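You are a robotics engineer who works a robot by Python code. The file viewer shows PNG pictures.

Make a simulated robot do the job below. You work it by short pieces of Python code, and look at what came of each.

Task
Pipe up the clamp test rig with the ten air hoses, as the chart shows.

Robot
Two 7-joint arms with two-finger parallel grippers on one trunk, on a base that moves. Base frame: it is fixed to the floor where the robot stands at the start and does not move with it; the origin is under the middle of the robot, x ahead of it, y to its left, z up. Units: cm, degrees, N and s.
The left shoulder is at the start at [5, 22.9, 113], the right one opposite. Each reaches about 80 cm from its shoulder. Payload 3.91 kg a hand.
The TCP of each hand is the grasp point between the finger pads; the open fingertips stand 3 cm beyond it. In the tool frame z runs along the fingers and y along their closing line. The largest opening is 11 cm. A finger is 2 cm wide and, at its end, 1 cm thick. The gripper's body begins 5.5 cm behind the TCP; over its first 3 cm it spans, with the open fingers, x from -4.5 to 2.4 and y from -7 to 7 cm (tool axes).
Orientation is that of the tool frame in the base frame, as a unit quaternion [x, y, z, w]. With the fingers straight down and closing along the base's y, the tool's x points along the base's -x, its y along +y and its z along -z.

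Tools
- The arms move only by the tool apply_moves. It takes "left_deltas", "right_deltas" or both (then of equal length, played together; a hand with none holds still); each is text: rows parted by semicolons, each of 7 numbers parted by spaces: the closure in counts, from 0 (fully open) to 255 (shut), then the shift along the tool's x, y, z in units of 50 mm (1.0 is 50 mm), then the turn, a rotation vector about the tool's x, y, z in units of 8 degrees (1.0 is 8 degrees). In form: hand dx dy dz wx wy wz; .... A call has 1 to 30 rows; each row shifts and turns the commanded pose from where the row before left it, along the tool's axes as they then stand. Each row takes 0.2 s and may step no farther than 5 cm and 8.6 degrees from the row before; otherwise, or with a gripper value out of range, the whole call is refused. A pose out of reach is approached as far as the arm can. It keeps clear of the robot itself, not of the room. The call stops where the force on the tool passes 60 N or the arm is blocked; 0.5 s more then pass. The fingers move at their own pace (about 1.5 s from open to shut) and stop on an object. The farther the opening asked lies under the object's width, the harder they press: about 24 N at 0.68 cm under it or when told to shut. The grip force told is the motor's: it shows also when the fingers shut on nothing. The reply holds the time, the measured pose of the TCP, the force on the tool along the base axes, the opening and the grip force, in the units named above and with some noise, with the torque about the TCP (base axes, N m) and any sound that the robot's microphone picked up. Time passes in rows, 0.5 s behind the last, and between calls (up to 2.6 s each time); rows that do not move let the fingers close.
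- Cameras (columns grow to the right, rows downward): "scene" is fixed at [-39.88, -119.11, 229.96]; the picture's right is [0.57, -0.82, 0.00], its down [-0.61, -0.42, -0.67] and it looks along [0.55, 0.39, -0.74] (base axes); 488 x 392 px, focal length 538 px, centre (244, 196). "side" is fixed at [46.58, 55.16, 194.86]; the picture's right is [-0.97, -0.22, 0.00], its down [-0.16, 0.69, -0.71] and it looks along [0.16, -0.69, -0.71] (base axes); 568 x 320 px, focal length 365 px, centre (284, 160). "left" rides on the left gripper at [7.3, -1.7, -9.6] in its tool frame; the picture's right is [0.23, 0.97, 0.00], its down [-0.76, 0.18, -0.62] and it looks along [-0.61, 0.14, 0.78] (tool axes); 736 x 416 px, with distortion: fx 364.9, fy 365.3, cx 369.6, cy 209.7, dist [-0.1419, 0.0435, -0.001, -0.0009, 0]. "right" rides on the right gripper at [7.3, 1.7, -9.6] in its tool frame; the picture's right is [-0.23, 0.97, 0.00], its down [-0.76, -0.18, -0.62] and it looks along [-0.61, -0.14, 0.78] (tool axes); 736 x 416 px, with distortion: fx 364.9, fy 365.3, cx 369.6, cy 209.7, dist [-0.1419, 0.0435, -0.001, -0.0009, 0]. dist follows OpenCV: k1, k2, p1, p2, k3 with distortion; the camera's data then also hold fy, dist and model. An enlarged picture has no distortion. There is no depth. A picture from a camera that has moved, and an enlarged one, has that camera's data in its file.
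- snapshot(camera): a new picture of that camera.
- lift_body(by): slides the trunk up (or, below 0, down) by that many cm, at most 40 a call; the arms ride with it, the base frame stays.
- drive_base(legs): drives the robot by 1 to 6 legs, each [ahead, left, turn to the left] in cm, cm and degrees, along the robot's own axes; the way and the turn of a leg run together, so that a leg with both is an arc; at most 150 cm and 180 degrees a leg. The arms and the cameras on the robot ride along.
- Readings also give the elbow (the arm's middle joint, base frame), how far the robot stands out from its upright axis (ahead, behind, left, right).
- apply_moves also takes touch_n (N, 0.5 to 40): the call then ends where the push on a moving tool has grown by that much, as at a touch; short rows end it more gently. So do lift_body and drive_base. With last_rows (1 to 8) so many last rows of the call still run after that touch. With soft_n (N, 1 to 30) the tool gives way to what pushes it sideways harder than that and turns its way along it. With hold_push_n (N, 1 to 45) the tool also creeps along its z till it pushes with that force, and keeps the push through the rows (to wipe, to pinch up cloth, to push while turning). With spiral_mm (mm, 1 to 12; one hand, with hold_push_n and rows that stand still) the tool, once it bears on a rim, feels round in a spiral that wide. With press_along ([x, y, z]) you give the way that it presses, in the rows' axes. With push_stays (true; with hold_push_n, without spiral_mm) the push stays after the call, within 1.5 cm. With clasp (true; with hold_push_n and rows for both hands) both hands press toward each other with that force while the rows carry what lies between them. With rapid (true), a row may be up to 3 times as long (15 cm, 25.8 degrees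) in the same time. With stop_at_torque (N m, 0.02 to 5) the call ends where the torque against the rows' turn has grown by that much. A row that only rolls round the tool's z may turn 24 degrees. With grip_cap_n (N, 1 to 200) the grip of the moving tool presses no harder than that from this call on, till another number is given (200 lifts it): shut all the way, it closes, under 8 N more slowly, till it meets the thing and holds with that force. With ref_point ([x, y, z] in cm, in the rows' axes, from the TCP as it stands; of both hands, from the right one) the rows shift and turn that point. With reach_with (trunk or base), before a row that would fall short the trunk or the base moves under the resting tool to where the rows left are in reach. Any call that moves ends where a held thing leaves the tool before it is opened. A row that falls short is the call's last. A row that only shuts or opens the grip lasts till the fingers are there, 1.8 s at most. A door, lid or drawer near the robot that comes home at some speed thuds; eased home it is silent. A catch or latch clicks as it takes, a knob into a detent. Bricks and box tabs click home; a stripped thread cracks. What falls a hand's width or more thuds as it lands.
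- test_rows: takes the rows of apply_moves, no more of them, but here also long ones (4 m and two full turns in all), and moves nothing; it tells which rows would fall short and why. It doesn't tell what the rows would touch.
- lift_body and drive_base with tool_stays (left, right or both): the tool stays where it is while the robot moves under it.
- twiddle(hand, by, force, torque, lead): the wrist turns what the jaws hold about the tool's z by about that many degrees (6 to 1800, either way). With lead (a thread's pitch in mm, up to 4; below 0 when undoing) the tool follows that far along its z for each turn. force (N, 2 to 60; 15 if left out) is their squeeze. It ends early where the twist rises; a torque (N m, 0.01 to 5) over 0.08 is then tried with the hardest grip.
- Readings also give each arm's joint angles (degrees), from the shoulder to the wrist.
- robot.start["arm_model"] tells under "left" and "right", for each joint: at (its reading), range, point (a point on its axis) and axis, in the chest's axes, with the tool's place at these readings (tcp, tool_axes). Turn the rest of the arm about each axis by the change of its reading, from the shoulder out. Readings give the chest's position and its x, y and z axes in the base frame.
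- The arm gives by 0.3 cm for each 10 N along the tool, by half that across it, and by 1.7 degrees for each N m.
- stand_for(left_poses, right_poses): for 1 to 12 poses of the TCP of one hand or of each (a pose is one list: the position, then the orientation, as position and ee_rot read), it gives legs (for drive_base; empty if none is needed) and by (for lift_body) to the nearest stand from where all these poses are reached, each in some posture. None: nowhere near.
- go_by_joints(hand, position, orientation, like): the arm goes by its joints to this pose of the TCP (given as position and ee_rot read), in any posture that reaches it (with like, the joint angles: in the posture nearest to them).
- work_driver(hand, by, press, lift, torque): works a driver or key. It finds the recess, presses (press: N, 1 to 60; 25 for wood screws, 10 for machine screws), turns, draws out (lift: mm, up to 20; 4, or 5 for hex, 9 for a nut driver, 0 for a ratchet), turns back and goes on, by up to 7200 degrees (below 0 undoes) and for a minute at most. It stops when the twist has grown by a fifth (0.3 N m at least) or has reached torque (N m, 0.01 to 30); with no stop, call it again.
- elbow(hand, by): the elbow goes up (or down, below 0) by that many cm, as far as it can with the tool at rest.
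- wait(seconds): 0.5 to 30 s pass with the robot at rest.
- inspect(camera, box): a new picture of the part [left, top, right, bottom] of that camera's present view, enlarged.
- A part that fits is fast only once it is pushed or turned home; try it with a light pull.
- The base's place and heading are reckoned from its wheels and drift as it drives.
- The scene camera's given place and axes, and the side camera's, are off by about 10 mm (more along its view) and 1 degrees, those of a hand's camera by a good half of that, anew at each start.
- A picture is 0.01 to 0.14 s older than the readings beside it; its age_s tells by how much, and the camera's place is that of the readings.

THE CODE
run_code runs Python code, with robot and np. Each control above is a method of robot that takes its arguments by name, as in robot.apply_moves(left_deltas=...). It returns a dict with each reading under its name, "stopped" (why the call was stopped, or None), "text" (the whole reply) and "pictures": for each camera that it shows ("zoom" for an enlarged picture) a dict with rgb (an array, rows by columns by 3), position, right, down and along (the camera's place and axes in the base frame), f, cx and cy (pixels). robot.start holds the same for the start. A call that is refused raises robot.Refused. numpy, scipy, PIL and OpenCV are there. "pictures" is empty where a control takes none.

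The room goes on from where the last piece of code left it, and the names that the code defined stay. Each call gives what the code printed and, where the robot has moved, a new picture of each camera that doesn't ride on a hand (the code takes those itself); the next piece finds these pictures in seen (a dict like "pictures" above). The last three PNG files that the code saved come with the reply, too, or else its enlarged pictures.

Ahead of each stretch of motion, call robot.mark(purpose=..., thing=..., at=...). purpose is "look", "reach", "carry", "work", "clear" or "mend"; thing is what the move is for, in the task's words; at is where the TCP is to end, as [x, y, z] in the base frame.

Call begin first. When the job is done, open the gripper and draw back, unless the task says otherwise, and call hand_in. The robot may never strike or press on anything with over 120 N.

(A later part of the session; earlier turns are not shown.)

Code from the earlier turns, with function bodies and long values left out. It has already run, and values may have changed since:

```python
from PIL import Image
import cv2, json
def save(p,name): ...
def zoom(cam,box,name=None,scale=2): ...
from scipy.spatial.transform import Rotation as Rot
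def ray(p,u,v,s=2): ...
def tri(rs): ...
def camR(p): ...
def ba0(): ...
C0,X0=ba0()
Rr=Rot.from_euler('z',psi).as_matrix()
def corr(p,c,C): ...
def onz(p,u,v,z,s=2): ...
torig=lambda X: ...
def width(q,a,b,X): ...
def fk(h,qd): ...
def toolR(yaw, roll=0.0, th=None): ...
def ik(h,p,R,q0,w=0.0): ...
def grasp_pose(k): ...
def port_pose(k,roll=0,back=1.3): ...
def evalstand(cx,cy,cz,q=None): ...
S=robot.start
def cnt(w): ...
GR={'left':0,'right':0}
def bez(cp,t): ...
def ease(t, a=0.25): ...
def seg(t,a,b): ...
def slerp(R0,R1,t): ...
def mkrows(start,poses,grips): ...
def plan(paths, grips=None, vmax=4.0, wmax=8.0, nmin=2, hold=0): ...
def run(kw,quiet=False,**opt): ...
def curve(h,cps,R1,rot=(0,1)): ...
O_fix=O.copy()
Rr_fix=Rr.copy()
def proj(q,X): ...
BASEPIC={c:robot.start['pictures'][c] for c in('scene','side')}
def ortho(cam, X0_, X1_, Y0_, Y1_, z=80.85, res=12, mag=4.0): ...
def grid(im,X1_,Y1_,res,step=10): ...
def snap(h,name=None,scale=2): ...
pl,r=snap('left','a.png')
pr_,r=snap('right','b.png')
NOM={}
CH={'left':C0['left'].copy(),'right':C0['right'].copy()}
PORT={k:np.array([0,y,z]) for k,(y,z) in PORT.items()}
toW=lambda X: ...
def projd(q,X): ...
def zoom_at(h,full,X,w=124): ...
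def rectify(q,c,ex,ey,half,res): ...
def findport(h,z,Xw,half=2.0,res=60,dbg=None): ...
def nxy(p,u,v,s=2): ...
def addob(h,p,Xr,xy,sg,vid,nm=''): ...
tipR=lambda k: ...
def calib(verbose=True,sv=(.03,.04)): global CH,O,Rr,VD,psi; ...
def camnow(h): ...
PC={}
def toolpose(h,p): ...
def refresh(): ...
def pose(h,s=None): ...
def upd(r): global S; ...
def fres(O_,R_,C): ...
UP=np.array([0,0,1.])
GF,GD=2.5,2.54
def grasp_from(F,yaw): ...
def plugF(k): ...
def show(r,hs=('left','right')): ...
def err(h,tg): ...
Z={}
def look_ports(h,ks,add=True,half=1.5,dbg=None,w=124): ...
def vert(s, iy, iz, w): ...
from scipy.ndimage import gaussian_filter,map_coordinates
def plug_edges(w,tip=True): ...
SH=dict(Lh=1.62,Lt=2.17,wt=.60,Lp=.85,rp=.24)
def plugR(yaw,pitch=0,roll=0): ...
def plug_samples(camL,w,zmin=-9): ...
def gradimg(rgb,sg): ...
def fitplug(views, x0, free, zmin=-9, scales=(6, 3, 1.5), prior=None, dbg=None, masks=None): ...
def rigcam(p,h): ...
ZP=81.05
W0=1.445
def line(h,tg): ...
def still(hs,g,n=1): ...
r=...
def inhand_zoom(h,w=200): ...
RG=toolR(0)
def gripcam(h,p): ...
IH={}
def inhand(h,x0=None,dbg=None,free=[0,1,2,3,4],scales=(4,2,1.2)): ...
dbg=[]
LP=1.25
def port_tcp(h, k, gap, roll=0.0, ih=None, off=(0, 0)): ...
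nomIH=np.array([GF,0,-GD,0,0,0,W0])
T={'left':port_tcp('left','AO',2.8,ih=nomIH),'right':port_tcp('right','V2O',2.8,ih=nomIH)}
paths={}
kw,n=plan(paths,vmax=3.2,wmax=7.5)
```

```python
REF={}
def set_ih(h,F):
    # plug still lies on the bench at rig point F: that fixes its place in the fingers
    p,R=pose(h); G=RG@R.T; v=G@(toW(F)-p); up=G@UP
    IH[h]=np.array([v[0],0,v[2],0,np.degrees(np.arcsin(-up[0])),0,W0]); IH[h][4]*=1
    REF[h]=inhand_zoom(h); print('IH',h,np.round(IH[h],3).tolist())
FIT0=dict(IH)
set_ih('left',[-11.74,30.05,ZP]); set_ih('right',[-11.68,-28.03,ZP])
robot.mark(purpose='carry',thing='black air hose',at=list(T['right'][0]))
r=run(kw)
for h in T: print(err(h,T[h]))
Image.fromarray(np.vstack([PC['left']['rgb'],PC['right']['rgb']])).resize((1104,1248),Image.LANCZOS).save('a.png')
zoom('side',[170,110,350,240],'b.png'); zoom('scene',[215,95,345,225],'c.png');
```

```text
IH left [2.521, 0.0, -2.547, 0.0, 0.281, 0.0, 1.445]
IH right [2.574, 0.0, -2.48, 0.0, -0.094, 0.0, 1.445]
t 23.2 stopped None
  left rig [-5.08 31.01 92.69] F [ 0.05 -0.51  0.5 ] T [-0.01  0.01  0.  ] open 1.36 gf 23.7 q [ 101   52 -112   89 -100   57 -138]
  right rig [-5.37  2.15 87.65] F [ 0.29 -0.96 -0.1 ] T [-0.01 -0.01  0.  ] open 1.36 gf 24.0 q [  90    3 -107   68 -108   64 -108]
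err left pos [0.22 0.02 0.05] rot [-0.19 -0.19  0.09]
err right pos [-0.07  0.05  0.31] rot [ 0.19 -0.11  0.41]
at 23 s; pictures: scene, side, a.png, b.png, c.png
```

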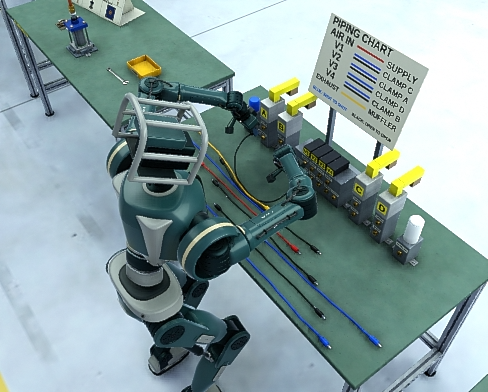

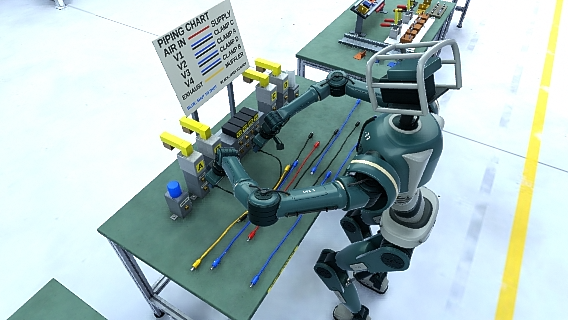

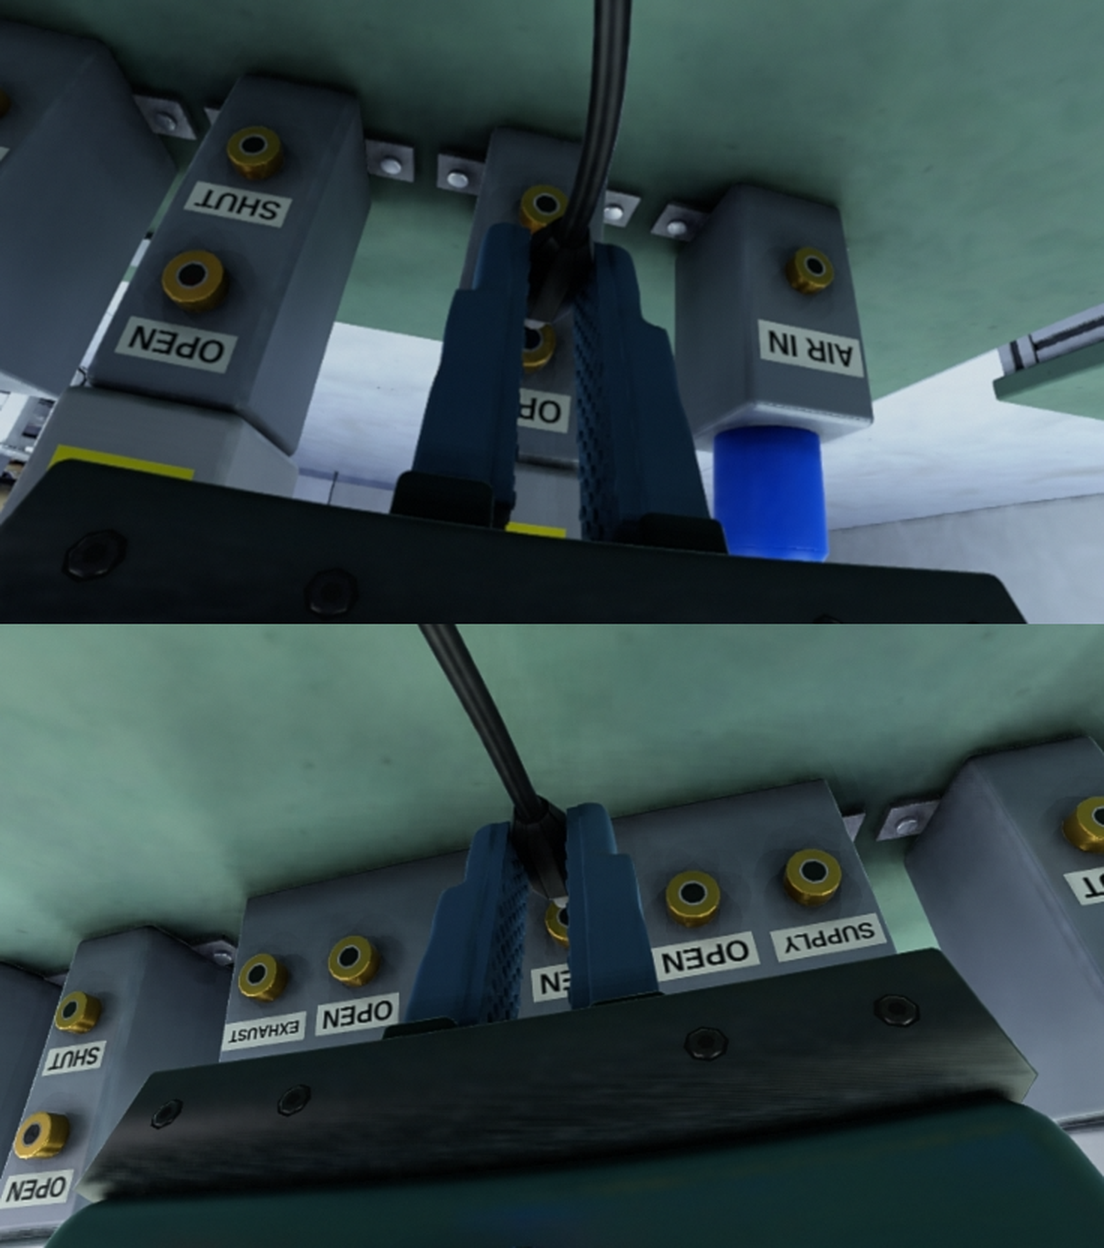

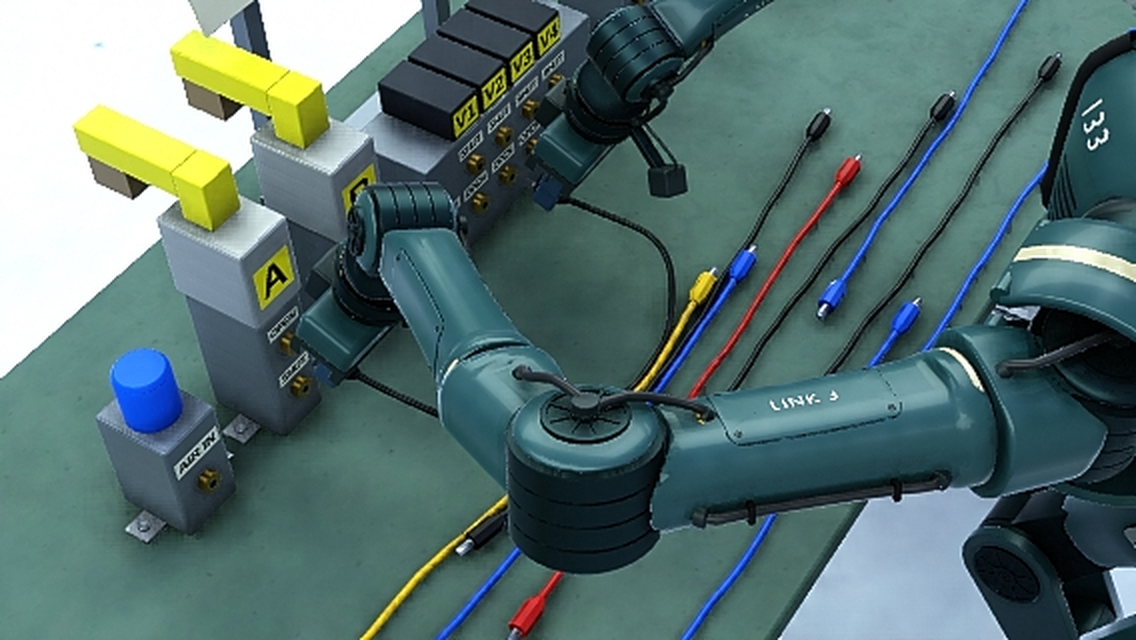

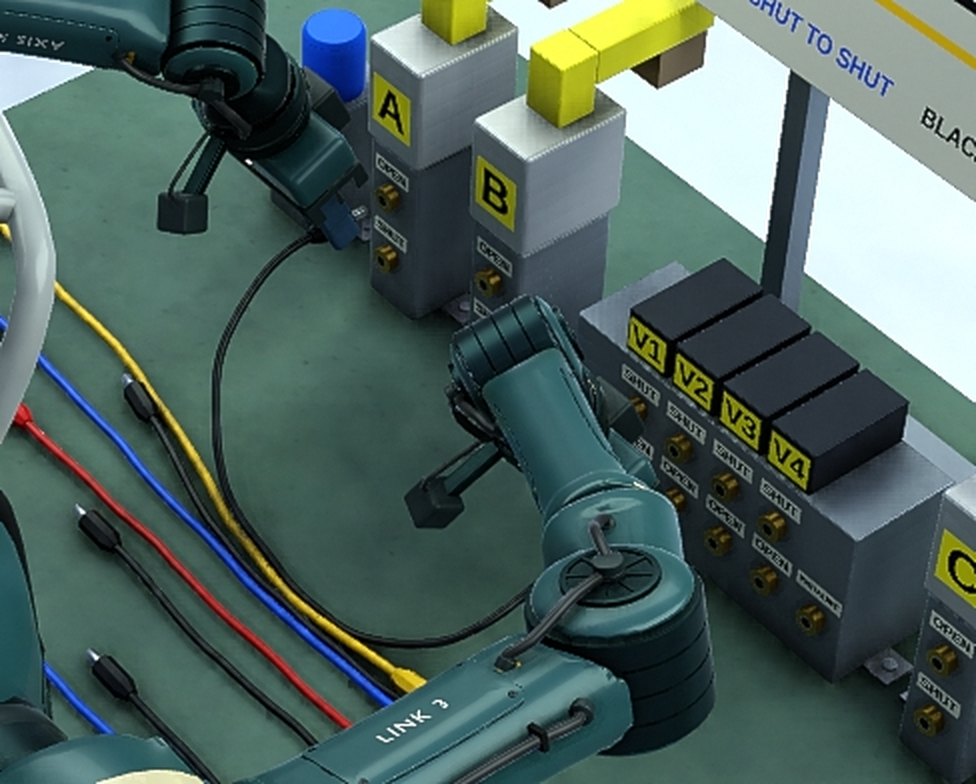

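```python
dbg=[]
look_ports('left',['BS','BO','AIR'],dbg=dbg); look_ports('right',['SUP','V1O','V4O','EXH','CS','CO'],dbg=dbg)
calib(2)
dbg=[]
for h in('left','right'):
    x=inhand(h,x0=FIT0[h],dbg=dbg); print('  change',np.round(x-FIT0[h],3).tolist())
def pair(h):
    a=REF[h]['rgb'];b=inhand_zoom(h)['rgb']; f=lambda i:(255*(np.asarray(i)/255.)**.7).astype(np.uint8)[40:380,200:540]
    g=np.dstack([f(a).mean(2),f(b).mean(2),f(b).mean(2)]).astype(np.uint8)
    return np.hstack([f(a),f(b),g])
Image.fromarray(np.vstack([pair('left'),pair('right')])).resize((1530,1020),Image.LANCZOS).save('a.png')
Image.fromarray(np.hstack(dbg)).save('b.png')
def top(name='c.png',X0_=-44,X1_=2,Y0_=-66,Y1_=66,res=12,z=80.85,mag=4.):
    ims=[grid(ortho(c,X0_,X1_,Y0_,Y1_,z=z,res=res,mag=mag),X1_,Y1_,res,10 if res<20 else 5) for c in('scene','side')]
    Image.fromarray(np.vstack(ims)).save(name); return ims
top();
```

```text
left BS off [0.   0.27 0.23] r 0.424 rms 0.005 sc 0.48 fr 1.00 
left BO off [-0.    0.25  0.13] r 0.424 rms 0.005 sc 0.46 fr 1.00 
left AIR off [-0.   -0.14  0.32] r 0.424 rms 0.005 sc 0.48 fr 1.00 
right SUP off [-0.   -0.14  0.1 ] r 0.427 rms 0.004 sc 0.48 fr 1.00 
right V1O off [-0.   -0.08  0.1 ] r 0.427 rms 0.005 sc 0.48 fr 1.00 
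right V4O off [-0.    0.08  0.11] r 0.428 rms 0.005 sc 0.48 fr 1.00 
right EXH off [0.   0.13 0.12] r 0.428 rms 0.005 sc 0.48 fr 1.00 
right CS off [-0.    0.21  0.13] r 0.429 rms 0.005 sc 0.48 fr 1.00 
right CO off [0.   0.23 0.08] r 0.428 rms 0.005 sc 0.48 fr 1.00 
left 2 AS [-0.03 -0.  ]
left 2 AIR [0.01 0.  ]
right 3 DS [0.01 0.  ]
left 0 AS [0.01 0.01]
left 0 AIR [-0.01 -0.01]
right 1 DS [-0.   -0.01]
right 1 DO [ 0.01 -0.  ]
right 1 MUF [-0.01  0.  ]
left 4 BS [-0.    0.01]
left 4 BO [-0.01 -0.01]
left 4 AIR [ 0.   -0.01]
right 5 SUP [ 0.01 -0.  ]
right 5 V1O [0. 0.]
right 5 V4O [0. 0.]
right 5 EXH [-0. -0.]
right 5 CS [ 0. -0.]
right 5 CO [-0.01 -0.  ]
cost 29.4 n 17 O [ 89.4  -57.09  -0.38] +- [0.02 0.02 0.03] psi -16.995 tilt [0.01 0.  ]
left [ 0.12 -0.78  0.81] [ 0.03 -0.26 -0.22] +- [0.04 0.03 0.03] [0.09 0.12 0.06]
right [ 0.35  0.56 -0.45] [-0.14 -0.62  0.01] +- [0.03 0.03 0.03] [0.09 0.1  0.05]
inhand left [2.842, 0.019, -2.69, -1.256, 1.393, 0.0] s 0.42
  change [0.289, 0.021, -0.149, -0.567, 1.08, 0.0, 0.0]
inhand right [2.71, -0.074, -2.595, -0.122, 4.822, 0.0] s 0.47
  change [0.002, -0.033, 0.03, 0.388, 4.956, 0.0, 0.0]
at 23 s; pictures: a.png, b.png, c.png
```

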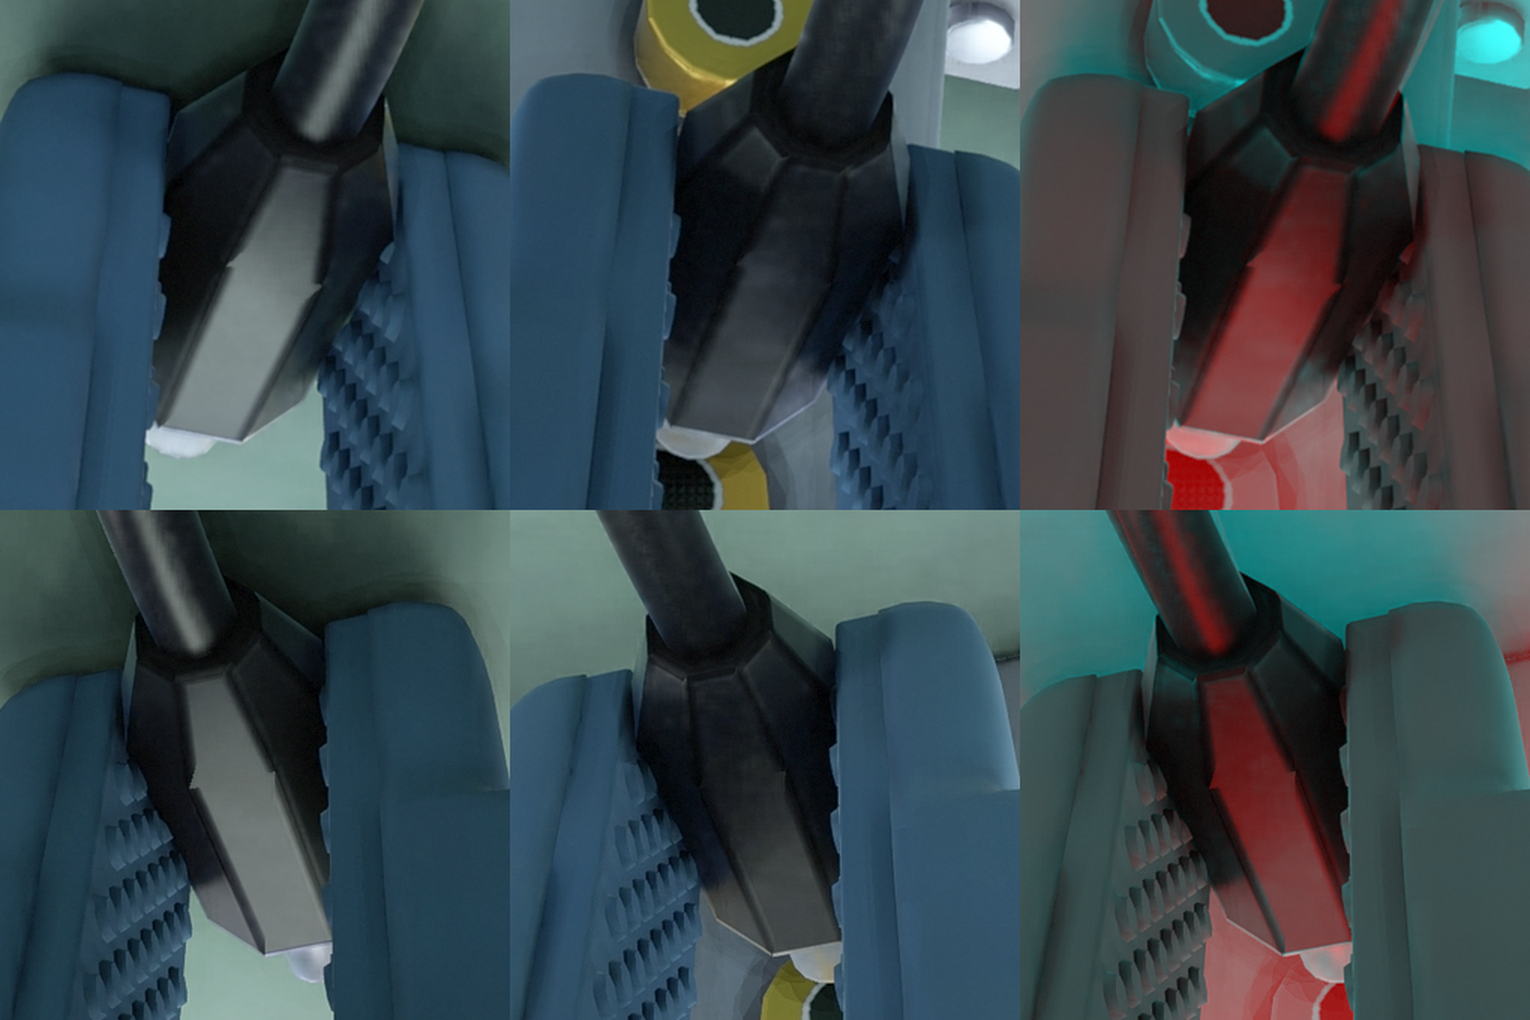

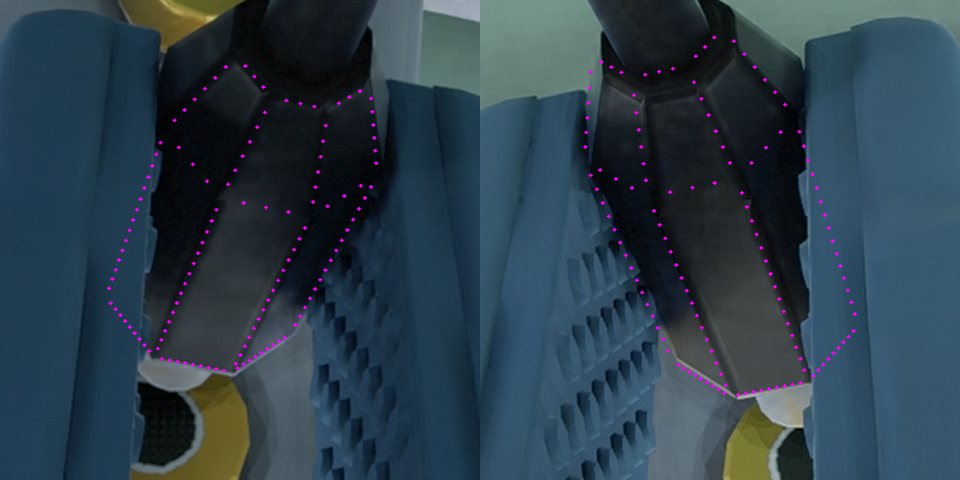

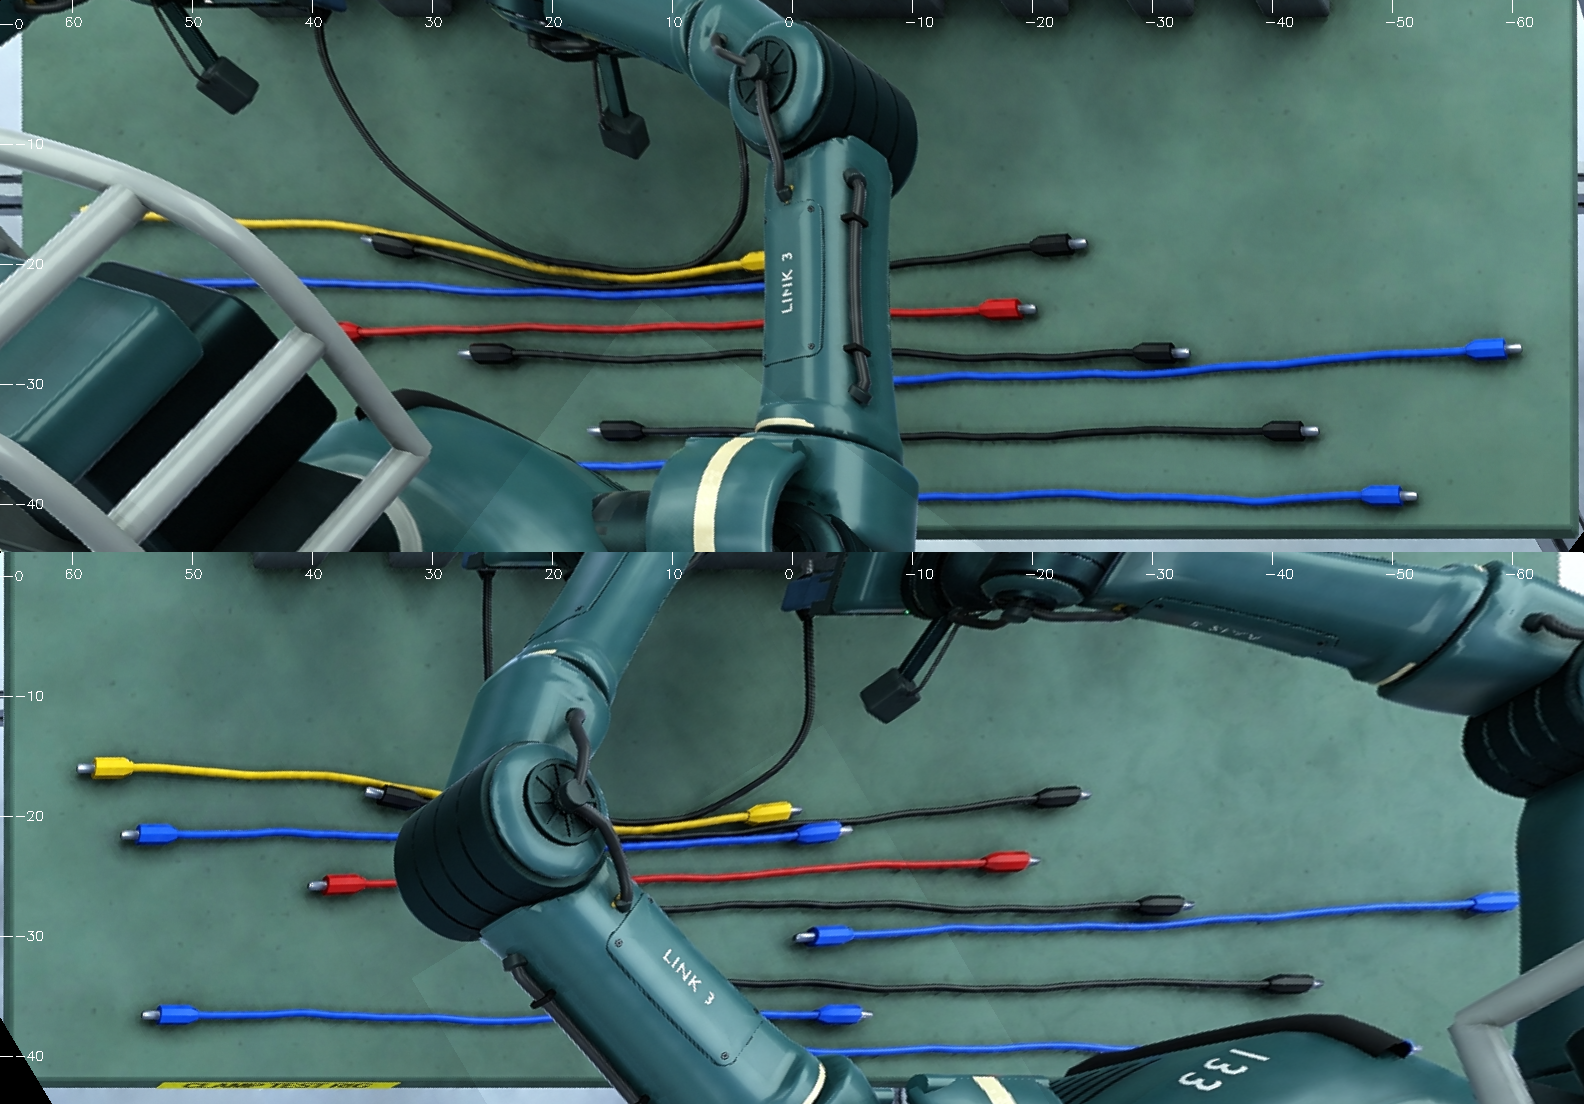

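```python
dbg=[]
for h,old,x0 in(('left',pl,[-11.85,30.05,ZP,89.9,0,0,W0]),('right',pr_,[-11.9,-28.03,ZP,-90,0,0,W0])):
    x,s=fitplug([rigcam(REF[h],h),rigcam(old,h)],x0,[0,1,2,3,6],zmin=.2,scales=(4,2,1.2),dbg=dbg); print(h,np.round(x,3).tolist(),s)
    p,R=toolpose(h,REF[h]); print('  ih',RG@R.T@(toW(x[:3])-p))
    x,s=fitplug([rigcam(REF[h],h)],x0,[0,1,3],zmin=.2,scales=(4,2,1.2)); print(h,np.round(x,3).tolist(),s,'  ih',RG@R.T@(toW(x[:3])-p))
Image.fromarray(np.hstack(dbg)).save('a.png')
```

```text
left [-11.801, 30.05, 80.991, 90.508, 0.0, 0.0, 1.459] 0.4820390100990818
  ih [ 2.53 -0.28 -2.57]
left [-12.075, 30.057, 81.05, 100.629, 0.0, 0.0, 1.445] 0.3815507382425288   ih [ 2.54 -0.01 -2.51]
right [-11.775, -27.926, 81.285, -89.451, 0.0, 0.0, 1.358] 0.5060943966087645
  ih [ 2.46  0.09 -2.21]
right [-11.859, -27.892, 81.05, -90.827, 0.0, 0.0, 1.445] 0.5068155046773561   ih [ 2.42  0.01 -2.44]
at 23 s; pictures: a.png
```

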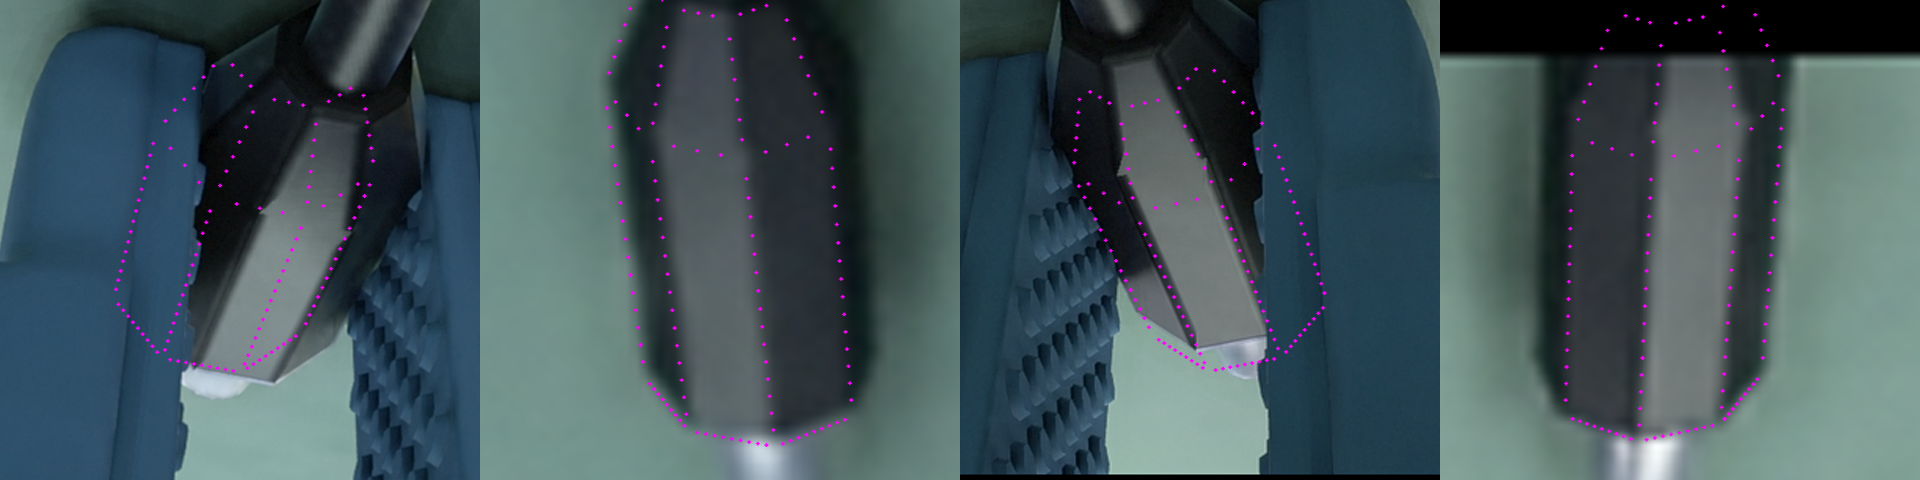

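```python
IH['left'][2]=-2.56; IH['right'][2]=-2.49
def plug_now(h):
    p,R=pose(h); G=R@RG.T; F=torig(p+G@IH[h][:3]); a=Rr.T@G@plugR(IH[h][3],IH[h][4])[:,0]; return F,a
def rep(h,k):
    F,a=plug_now(h); print('  %s plug vs %s: shoulder %s tip %s yaw %.1f pitch %.1f'%(h,k,F-PORT[k],(F+LP*a-PORT[k]),np.degrees(a[1]),np.degrees(a[2])))
def rows_to(h,poses,g=None):
    txt,mx=mkrows(pose(h),poses,[GR[h] if g is None else g]*len(poses)); return {h+'_deltas':txt}
h,k='right','V2O'; rep(h,k)
robot.mark(purpose='work',thing='black air hose into V2 OPEN',at=list(port_tcp(h,k,0)[0]))
r=run(rows_to(h,[port_tcp(h,k,g) for g in(2.2,1.8,1.55)])); rep(h,k)
Image.fromarray(inhand_zoom(h,140)['rgb']).resize((1104,624),Image.LANCZOS).save('a.png')
def fixzoom(cam,Xr,w,name=None):
    q=corr(BASEPIC[cam],cam,C0); uv=proj(q,np.asarray(Xr,float)@Rr_fix.T+O_fix); H,Wd=BASEPIC[cam]['rgb'].shape[:2]; hh=w*H/Wd
    l=int(np.clip(uv[0]-w/2,0,Wd-w)); t=int(np.clip(uv[1]-hh/2,0,H-hh)); return zoom(cam,[l,t,l+int(w),t+int(hh)],name)
fixzoom('side',PORT[k],60,'b.png');
```

```text
right plug vs V2O: shoulder [-2.94  0.08  0.33] tip [-1.69  0.09  0.33] yaw 0.5 pitch 0.0
t 24.2 stopped None
  right rig [-4.14  2.14 87.15] F [0.29 0.4  0.4 ] T [ 0.02  0.01 -0.02] open 1.36 gf 23.9 q [  89    1 -107   63 -107   64 -111]
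  right plug vs V2O: shoulder [-1.56  0.05 -0.14] tip [-0.31  0.05 -0.14] yaw -0.0 pitch -0.0
at 24 s; pictures: scene, side, a.png, b.png
```

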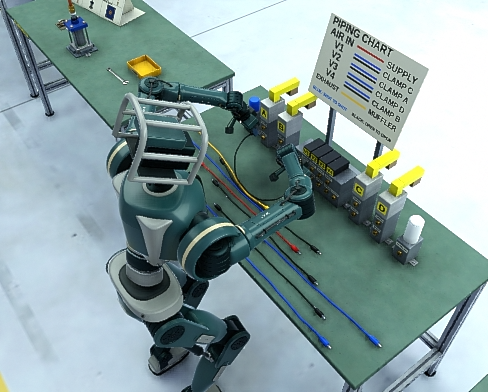

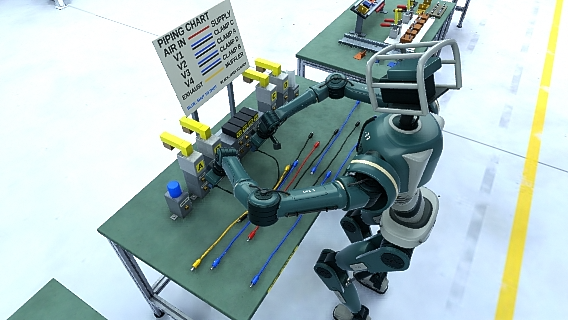

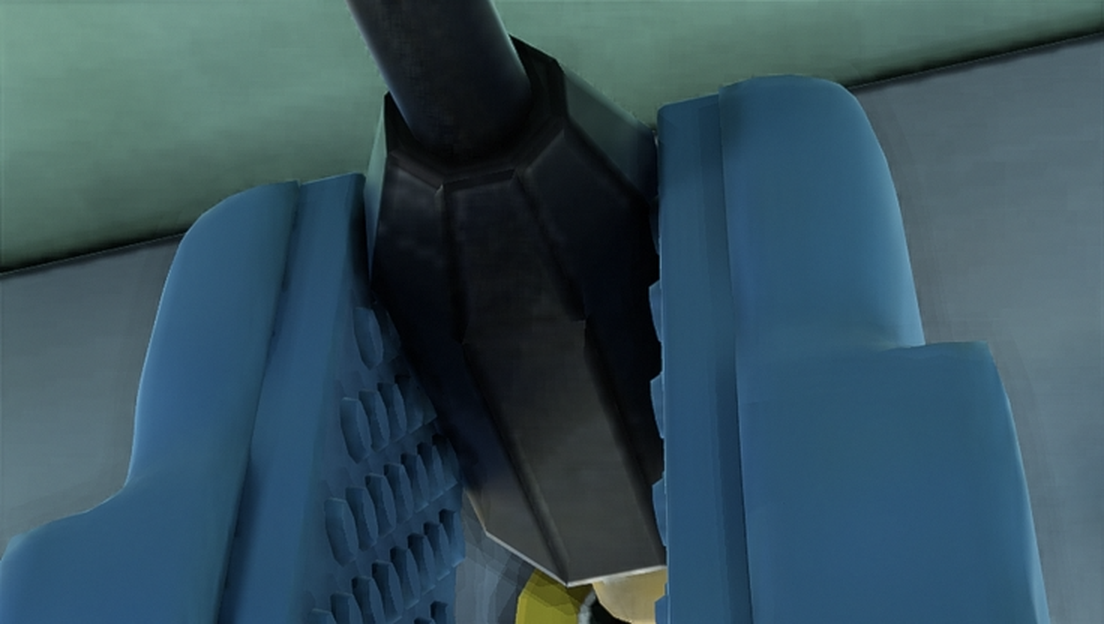

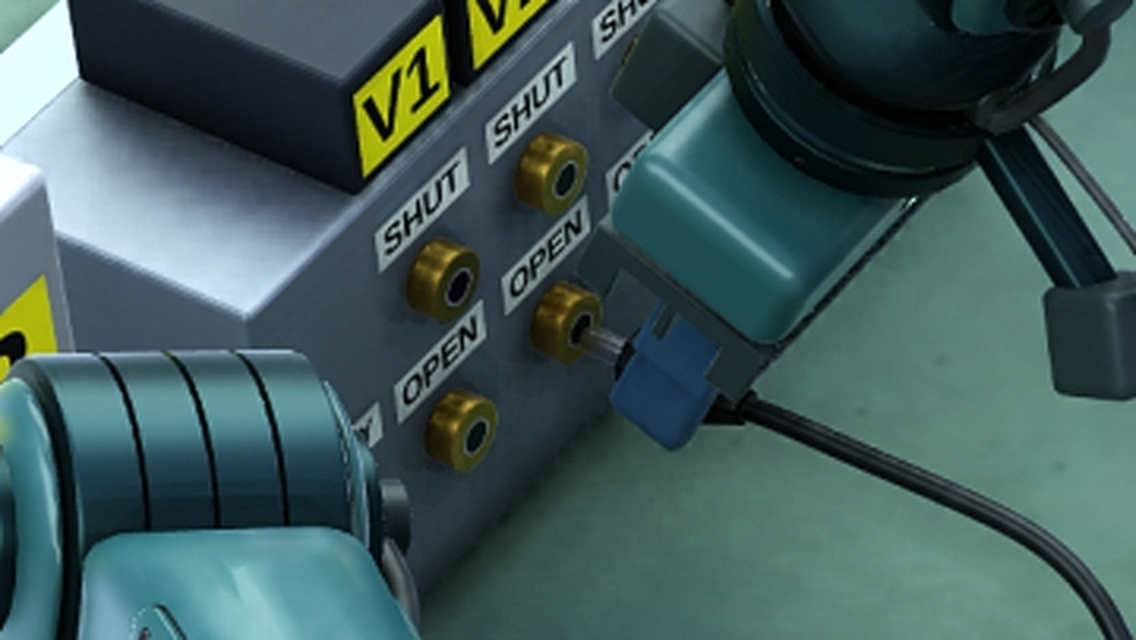

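```python
refresh(); rep(h,k)
r=run(rows_to(h,[port_tcp(h,k,g,off=(0,-0.04)) for g in(1.5,1.35,1.15,0.9,0.65,0.4,0.15,-0.1)]),touch_n=5); rep(h,k)
fixzoom('side',PORT[k],60,'b.png');
```

```text
right plug vs V2O: shoulder [-1.56  0.05 -0.14] tip [-0.31  0.05 -0.14] yaw -0.0 pitch -0.0
t 26.1 stopped stopped in row 7 (right hand): the force on the tool changed by as much as was asked; the commanded pose now lies on the row's line, as far along as the tool got
  right rig [-3.25  2.03 87.31] F [ 3.29  1.21 -1.6 ] T [ 0.01 -0.08  0.06] open 1.36 gf 24.2 q [  89    0 -107   60 -106   63 -113]
   stopped in row 7 (right hand): the force on the tool changed by as much as was asked; the commanded pose now lies on the row's line, as far along as the tool got
  right plug vs V2O: shoulder [-0.67 -0.08  0.04] tip [ 0.58 -0.08  0.04] yaw -0.2 pitch 0.2
at 26 s; pictures: scene, side, b.png
```

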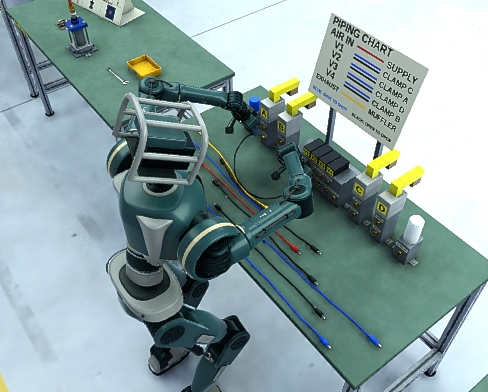

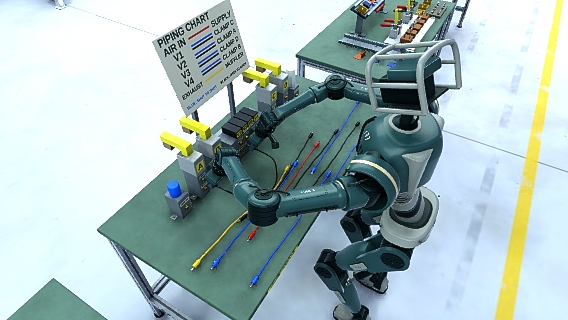

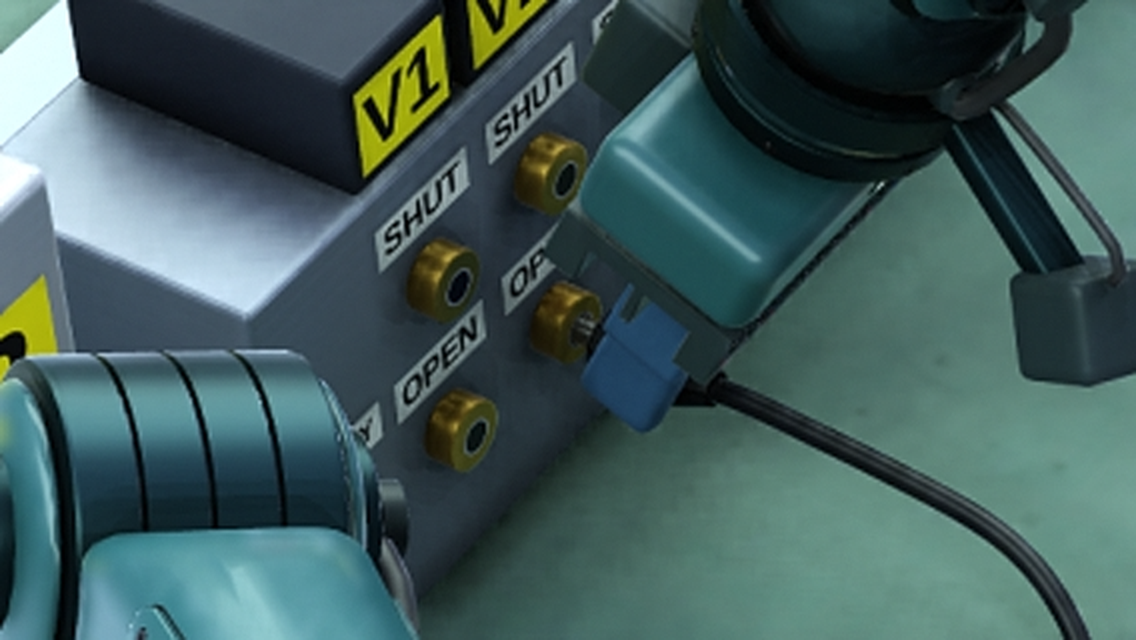

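```python
def shift(h,ds,g=None):
    p,R=pose(h); return rows_to(h,[(p+Rr@np.array(d,float),R) for d in ds],g)
r=run(shift(h,[[x,0,-0.02] for x in(.2,.4,.6,.8,1.0,1.0,1.0)]),touch_n=25); rep(h,k)
fixzoom('side',PORT[k],60,'b.png'); Image.fromarray(pair(h)).resize((1530,510),Image.LANCZOS).save('a.png')
```

```text
t 27.6 stopped None
  right rig [-2.7   2.   87.33] F [-11.49  -2.25   0.77] T [-0.02  0.19 -0.07] open 1.36 gf 23.8 q [  89   -1 -106   57 -105   64 -116]
  right plug vs V2O: shoulder [-0.15 -0.11  0.02] tip [ 1.1  -0.12  0.01] yaw -0.2 pitch -0.6
at 28 s; pictures: scene, side, b.png, a.png
```

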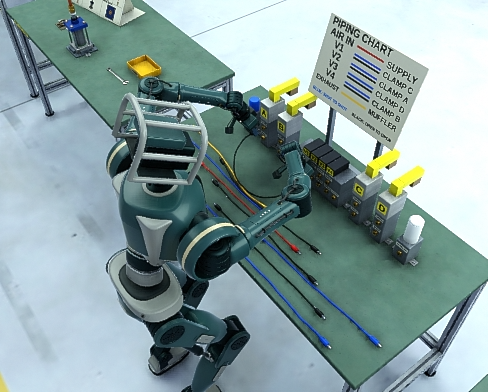

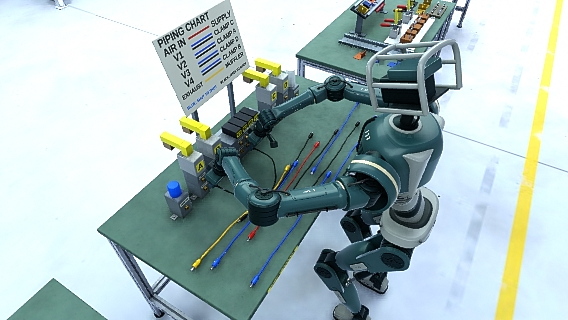

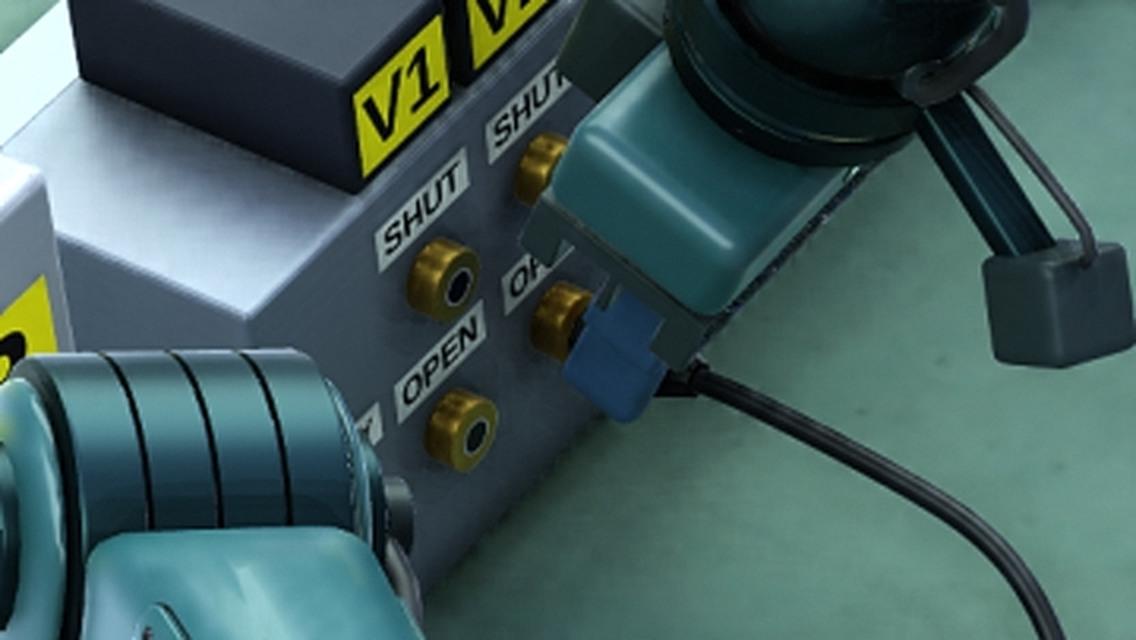

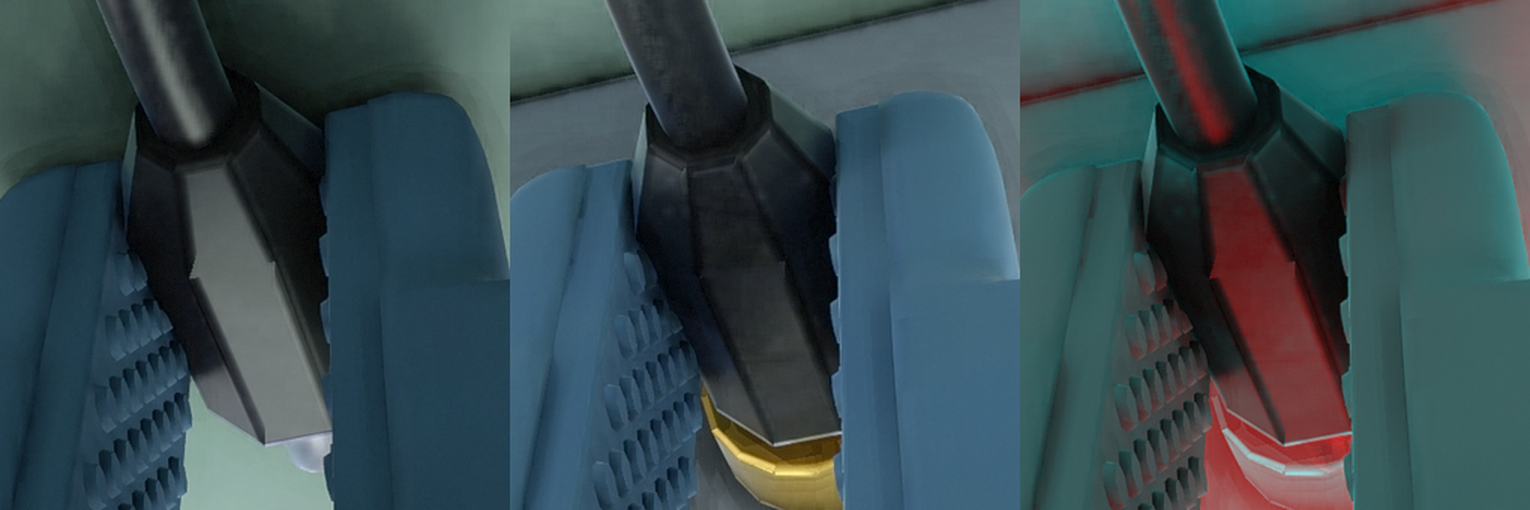

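```python
r=run(shift(h,[[x,0,0] for x in(.15,.3,.45,.45,.45)])); rep(h,k)
Image.fromarray(pair(h)).resize((1530,510),Image.LANCZOS).save('a.png')
```

```text
t 28.7 stopped None
  right rig [-2.52  2.18 87.39] F [-12.97  -2.89   1.28] T [-0.07  0.26 -0.05] open 1.36 gf 24.2 q [  88   -1 -106   56 -104   64 -117]
   heard: snap
  right plug vs V2O: shoulder [0.02 0.06 0.07] tip [1.27 0.05 0.06] yaw -0.3 pitch -0.8
at 29 s; pictures: scene, side, a.png
```

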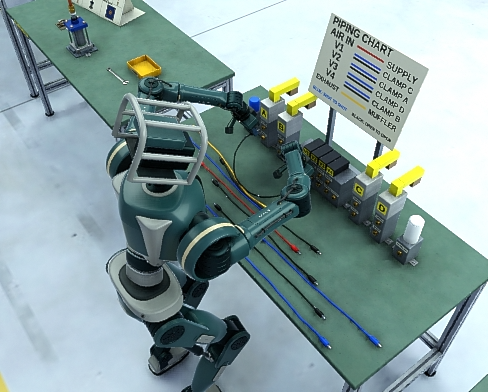

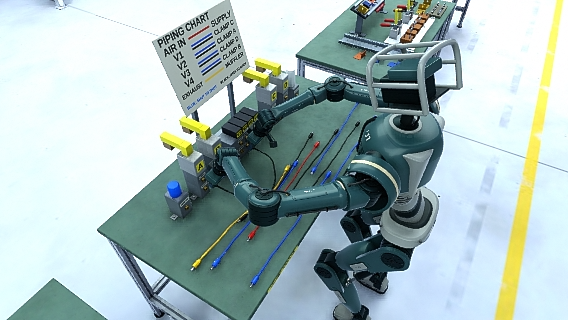

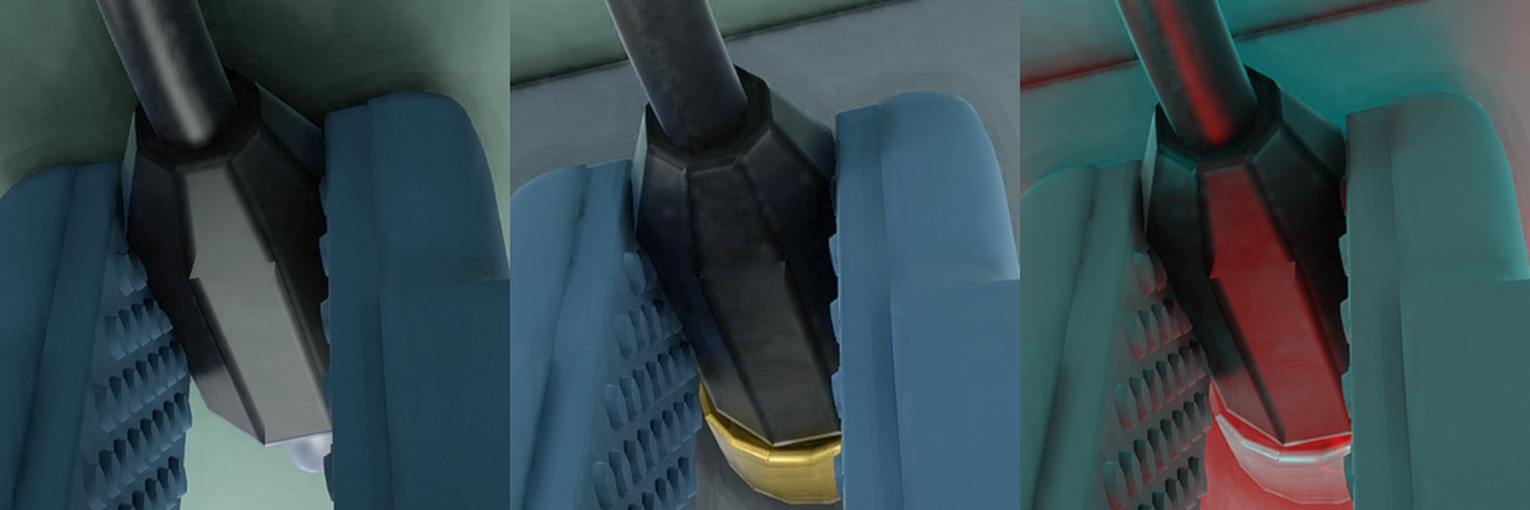

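```python
h,k='left','AO'; rep(h,k)
def push(h,k,roll=0.,over=0.7,off=(0,0),tn=24):
    g0=-(plug_now(h)[0]-PORT[k])[0]
    gs=list(np.linspace(g0,1.5,max(2,int(np.ceil((g0-1.5)/.5)))+1)[1:])+[1.25,1.0,0.65,0.3,-0.05,-0.35,-over,-over,-over]
    r=run(rows_to(h,[port_tcp(h,k,g,roll,off=off) for g in gs]),touch_n=tn); rep(h,k); return r
robot.mark(purpose='work',thing='black air hose into clamp A OPEN',at=list(port_tcp(h,k,0)[0]))
r=push(h,k)
Image.fromarray(pair(h)).resize((1530,510),Image.LANCZOS).save('a.png'); show(S,['right'])
```

```text
left plug vs AO: shoulder [-3.03 -0.09  0.04] tip [-1.78 -0.08  0.06] yaw 0.3 pitch 0.5
t 31.5 stopped None
  left rig [-2.32 31.08 92.74] F [-19.25   0.54   1.02] T [-0.03  0.34  0.05] open 1.36 gf 23.9 q [  99   47 -111   78  -94   58 -145]
   heard: snap
  left plug vs AO: shoulder [0.14 0.09 0.02] tip [ 1.39  0.09 -0.01] yaw -0.0 pitch -1.1
t 31.5 stopped None
  right rig [-2.52  2.18 87.39] F [-10.9   -2.47  -0.86] T [-0.05  0.29 -0.1 ] open 1.36 gf 24.2 q [  88   -1 -106   55 -104   64 -117]
   heard: snap
at 32 s; pictures: scene, side, a.png
```

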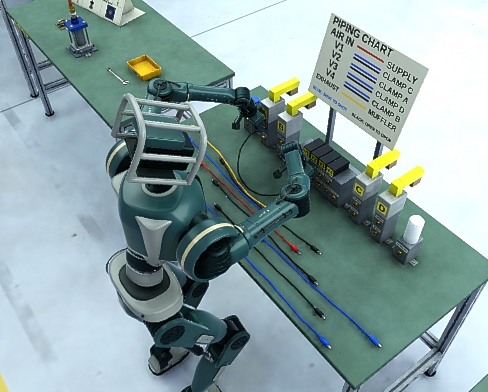

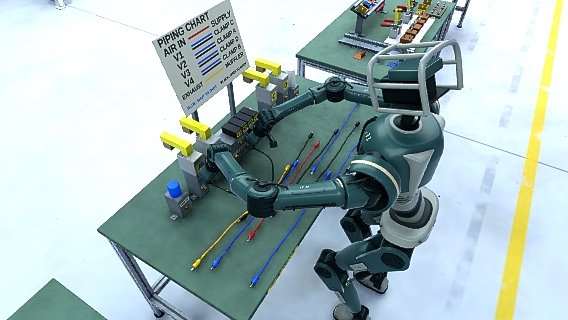

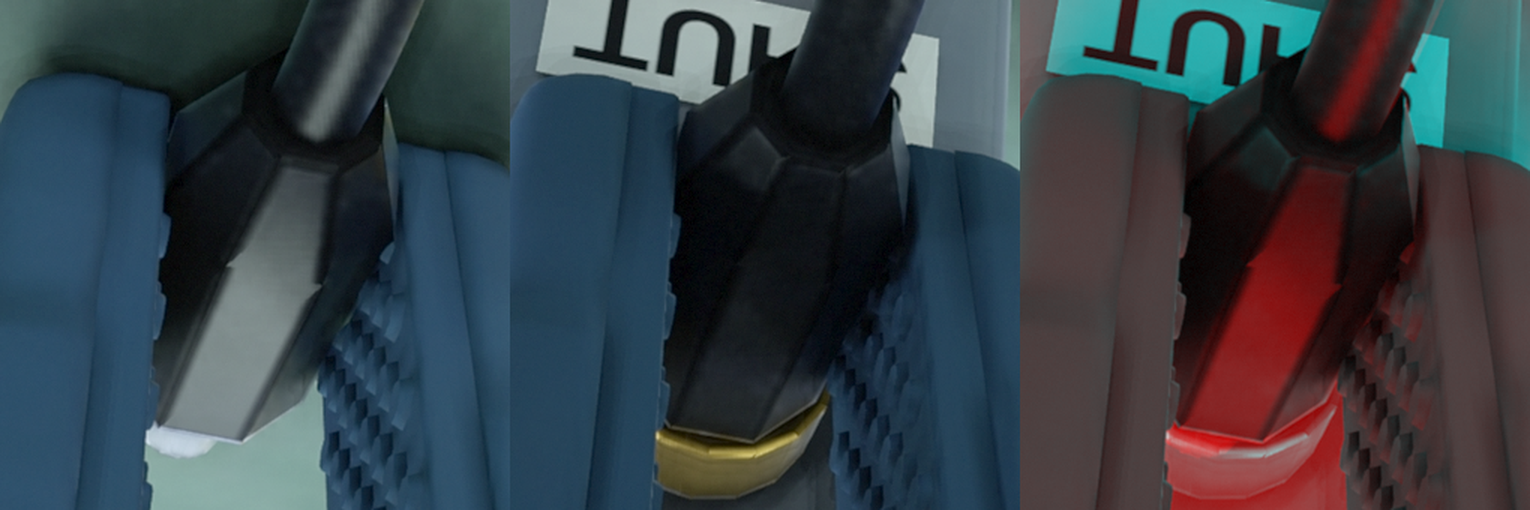

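```python
def fx(h): return (Rr.T@np.array(S.get(h+'_mean force',S[h+'_wrist_force'])))[0]
def tug(hs,n_=7):
    kw={}
    for h in hs:
        d=(-fx(h)+n_)*0.03; kw.update(shift(h,[[-d*f,0,0] for f in(.5,1,1,1)]))
    return run(kw)
robot.mark(purpose='work',thing='black air hose, light pull',at=list(pose('left')[0]))
r=tug(['left','right']); rep('left','AO'); rep('right','V2O')
top('a.png',-32,-8,-30,62,res=17,mag=5.);
```

```text
t 32.4 stopped None
  left rig [-2.48 31.04 92.67] F [-4.25 -0.42 -0.47] T [0.01 0.1  0.01] open 1.36 gf 23.7 q [  99   48 -111   80  -96   57 -144]
  right rig [-2.54  2.07 87.23] F [-2.74 -0.85 -0.58] T [-0.03  0.05 -0.03] open 1.36 gf 24.0 q [  88   -1 -106   57 -105   63 -116]
  left plug vs AO: shoulder [ 0.02  0.05 -0.01] tip [ 1.27  0.05 -0.02] yaw -0.0 pitch -0.2
  right plug vs V2O: shoulder [ 0.02 -0.05 -0.06] tip [ 1.27 -0.06 -0.07] yaw -0.4 pitch -0.3
at 32 s; pictures: scene, side, a.png
```

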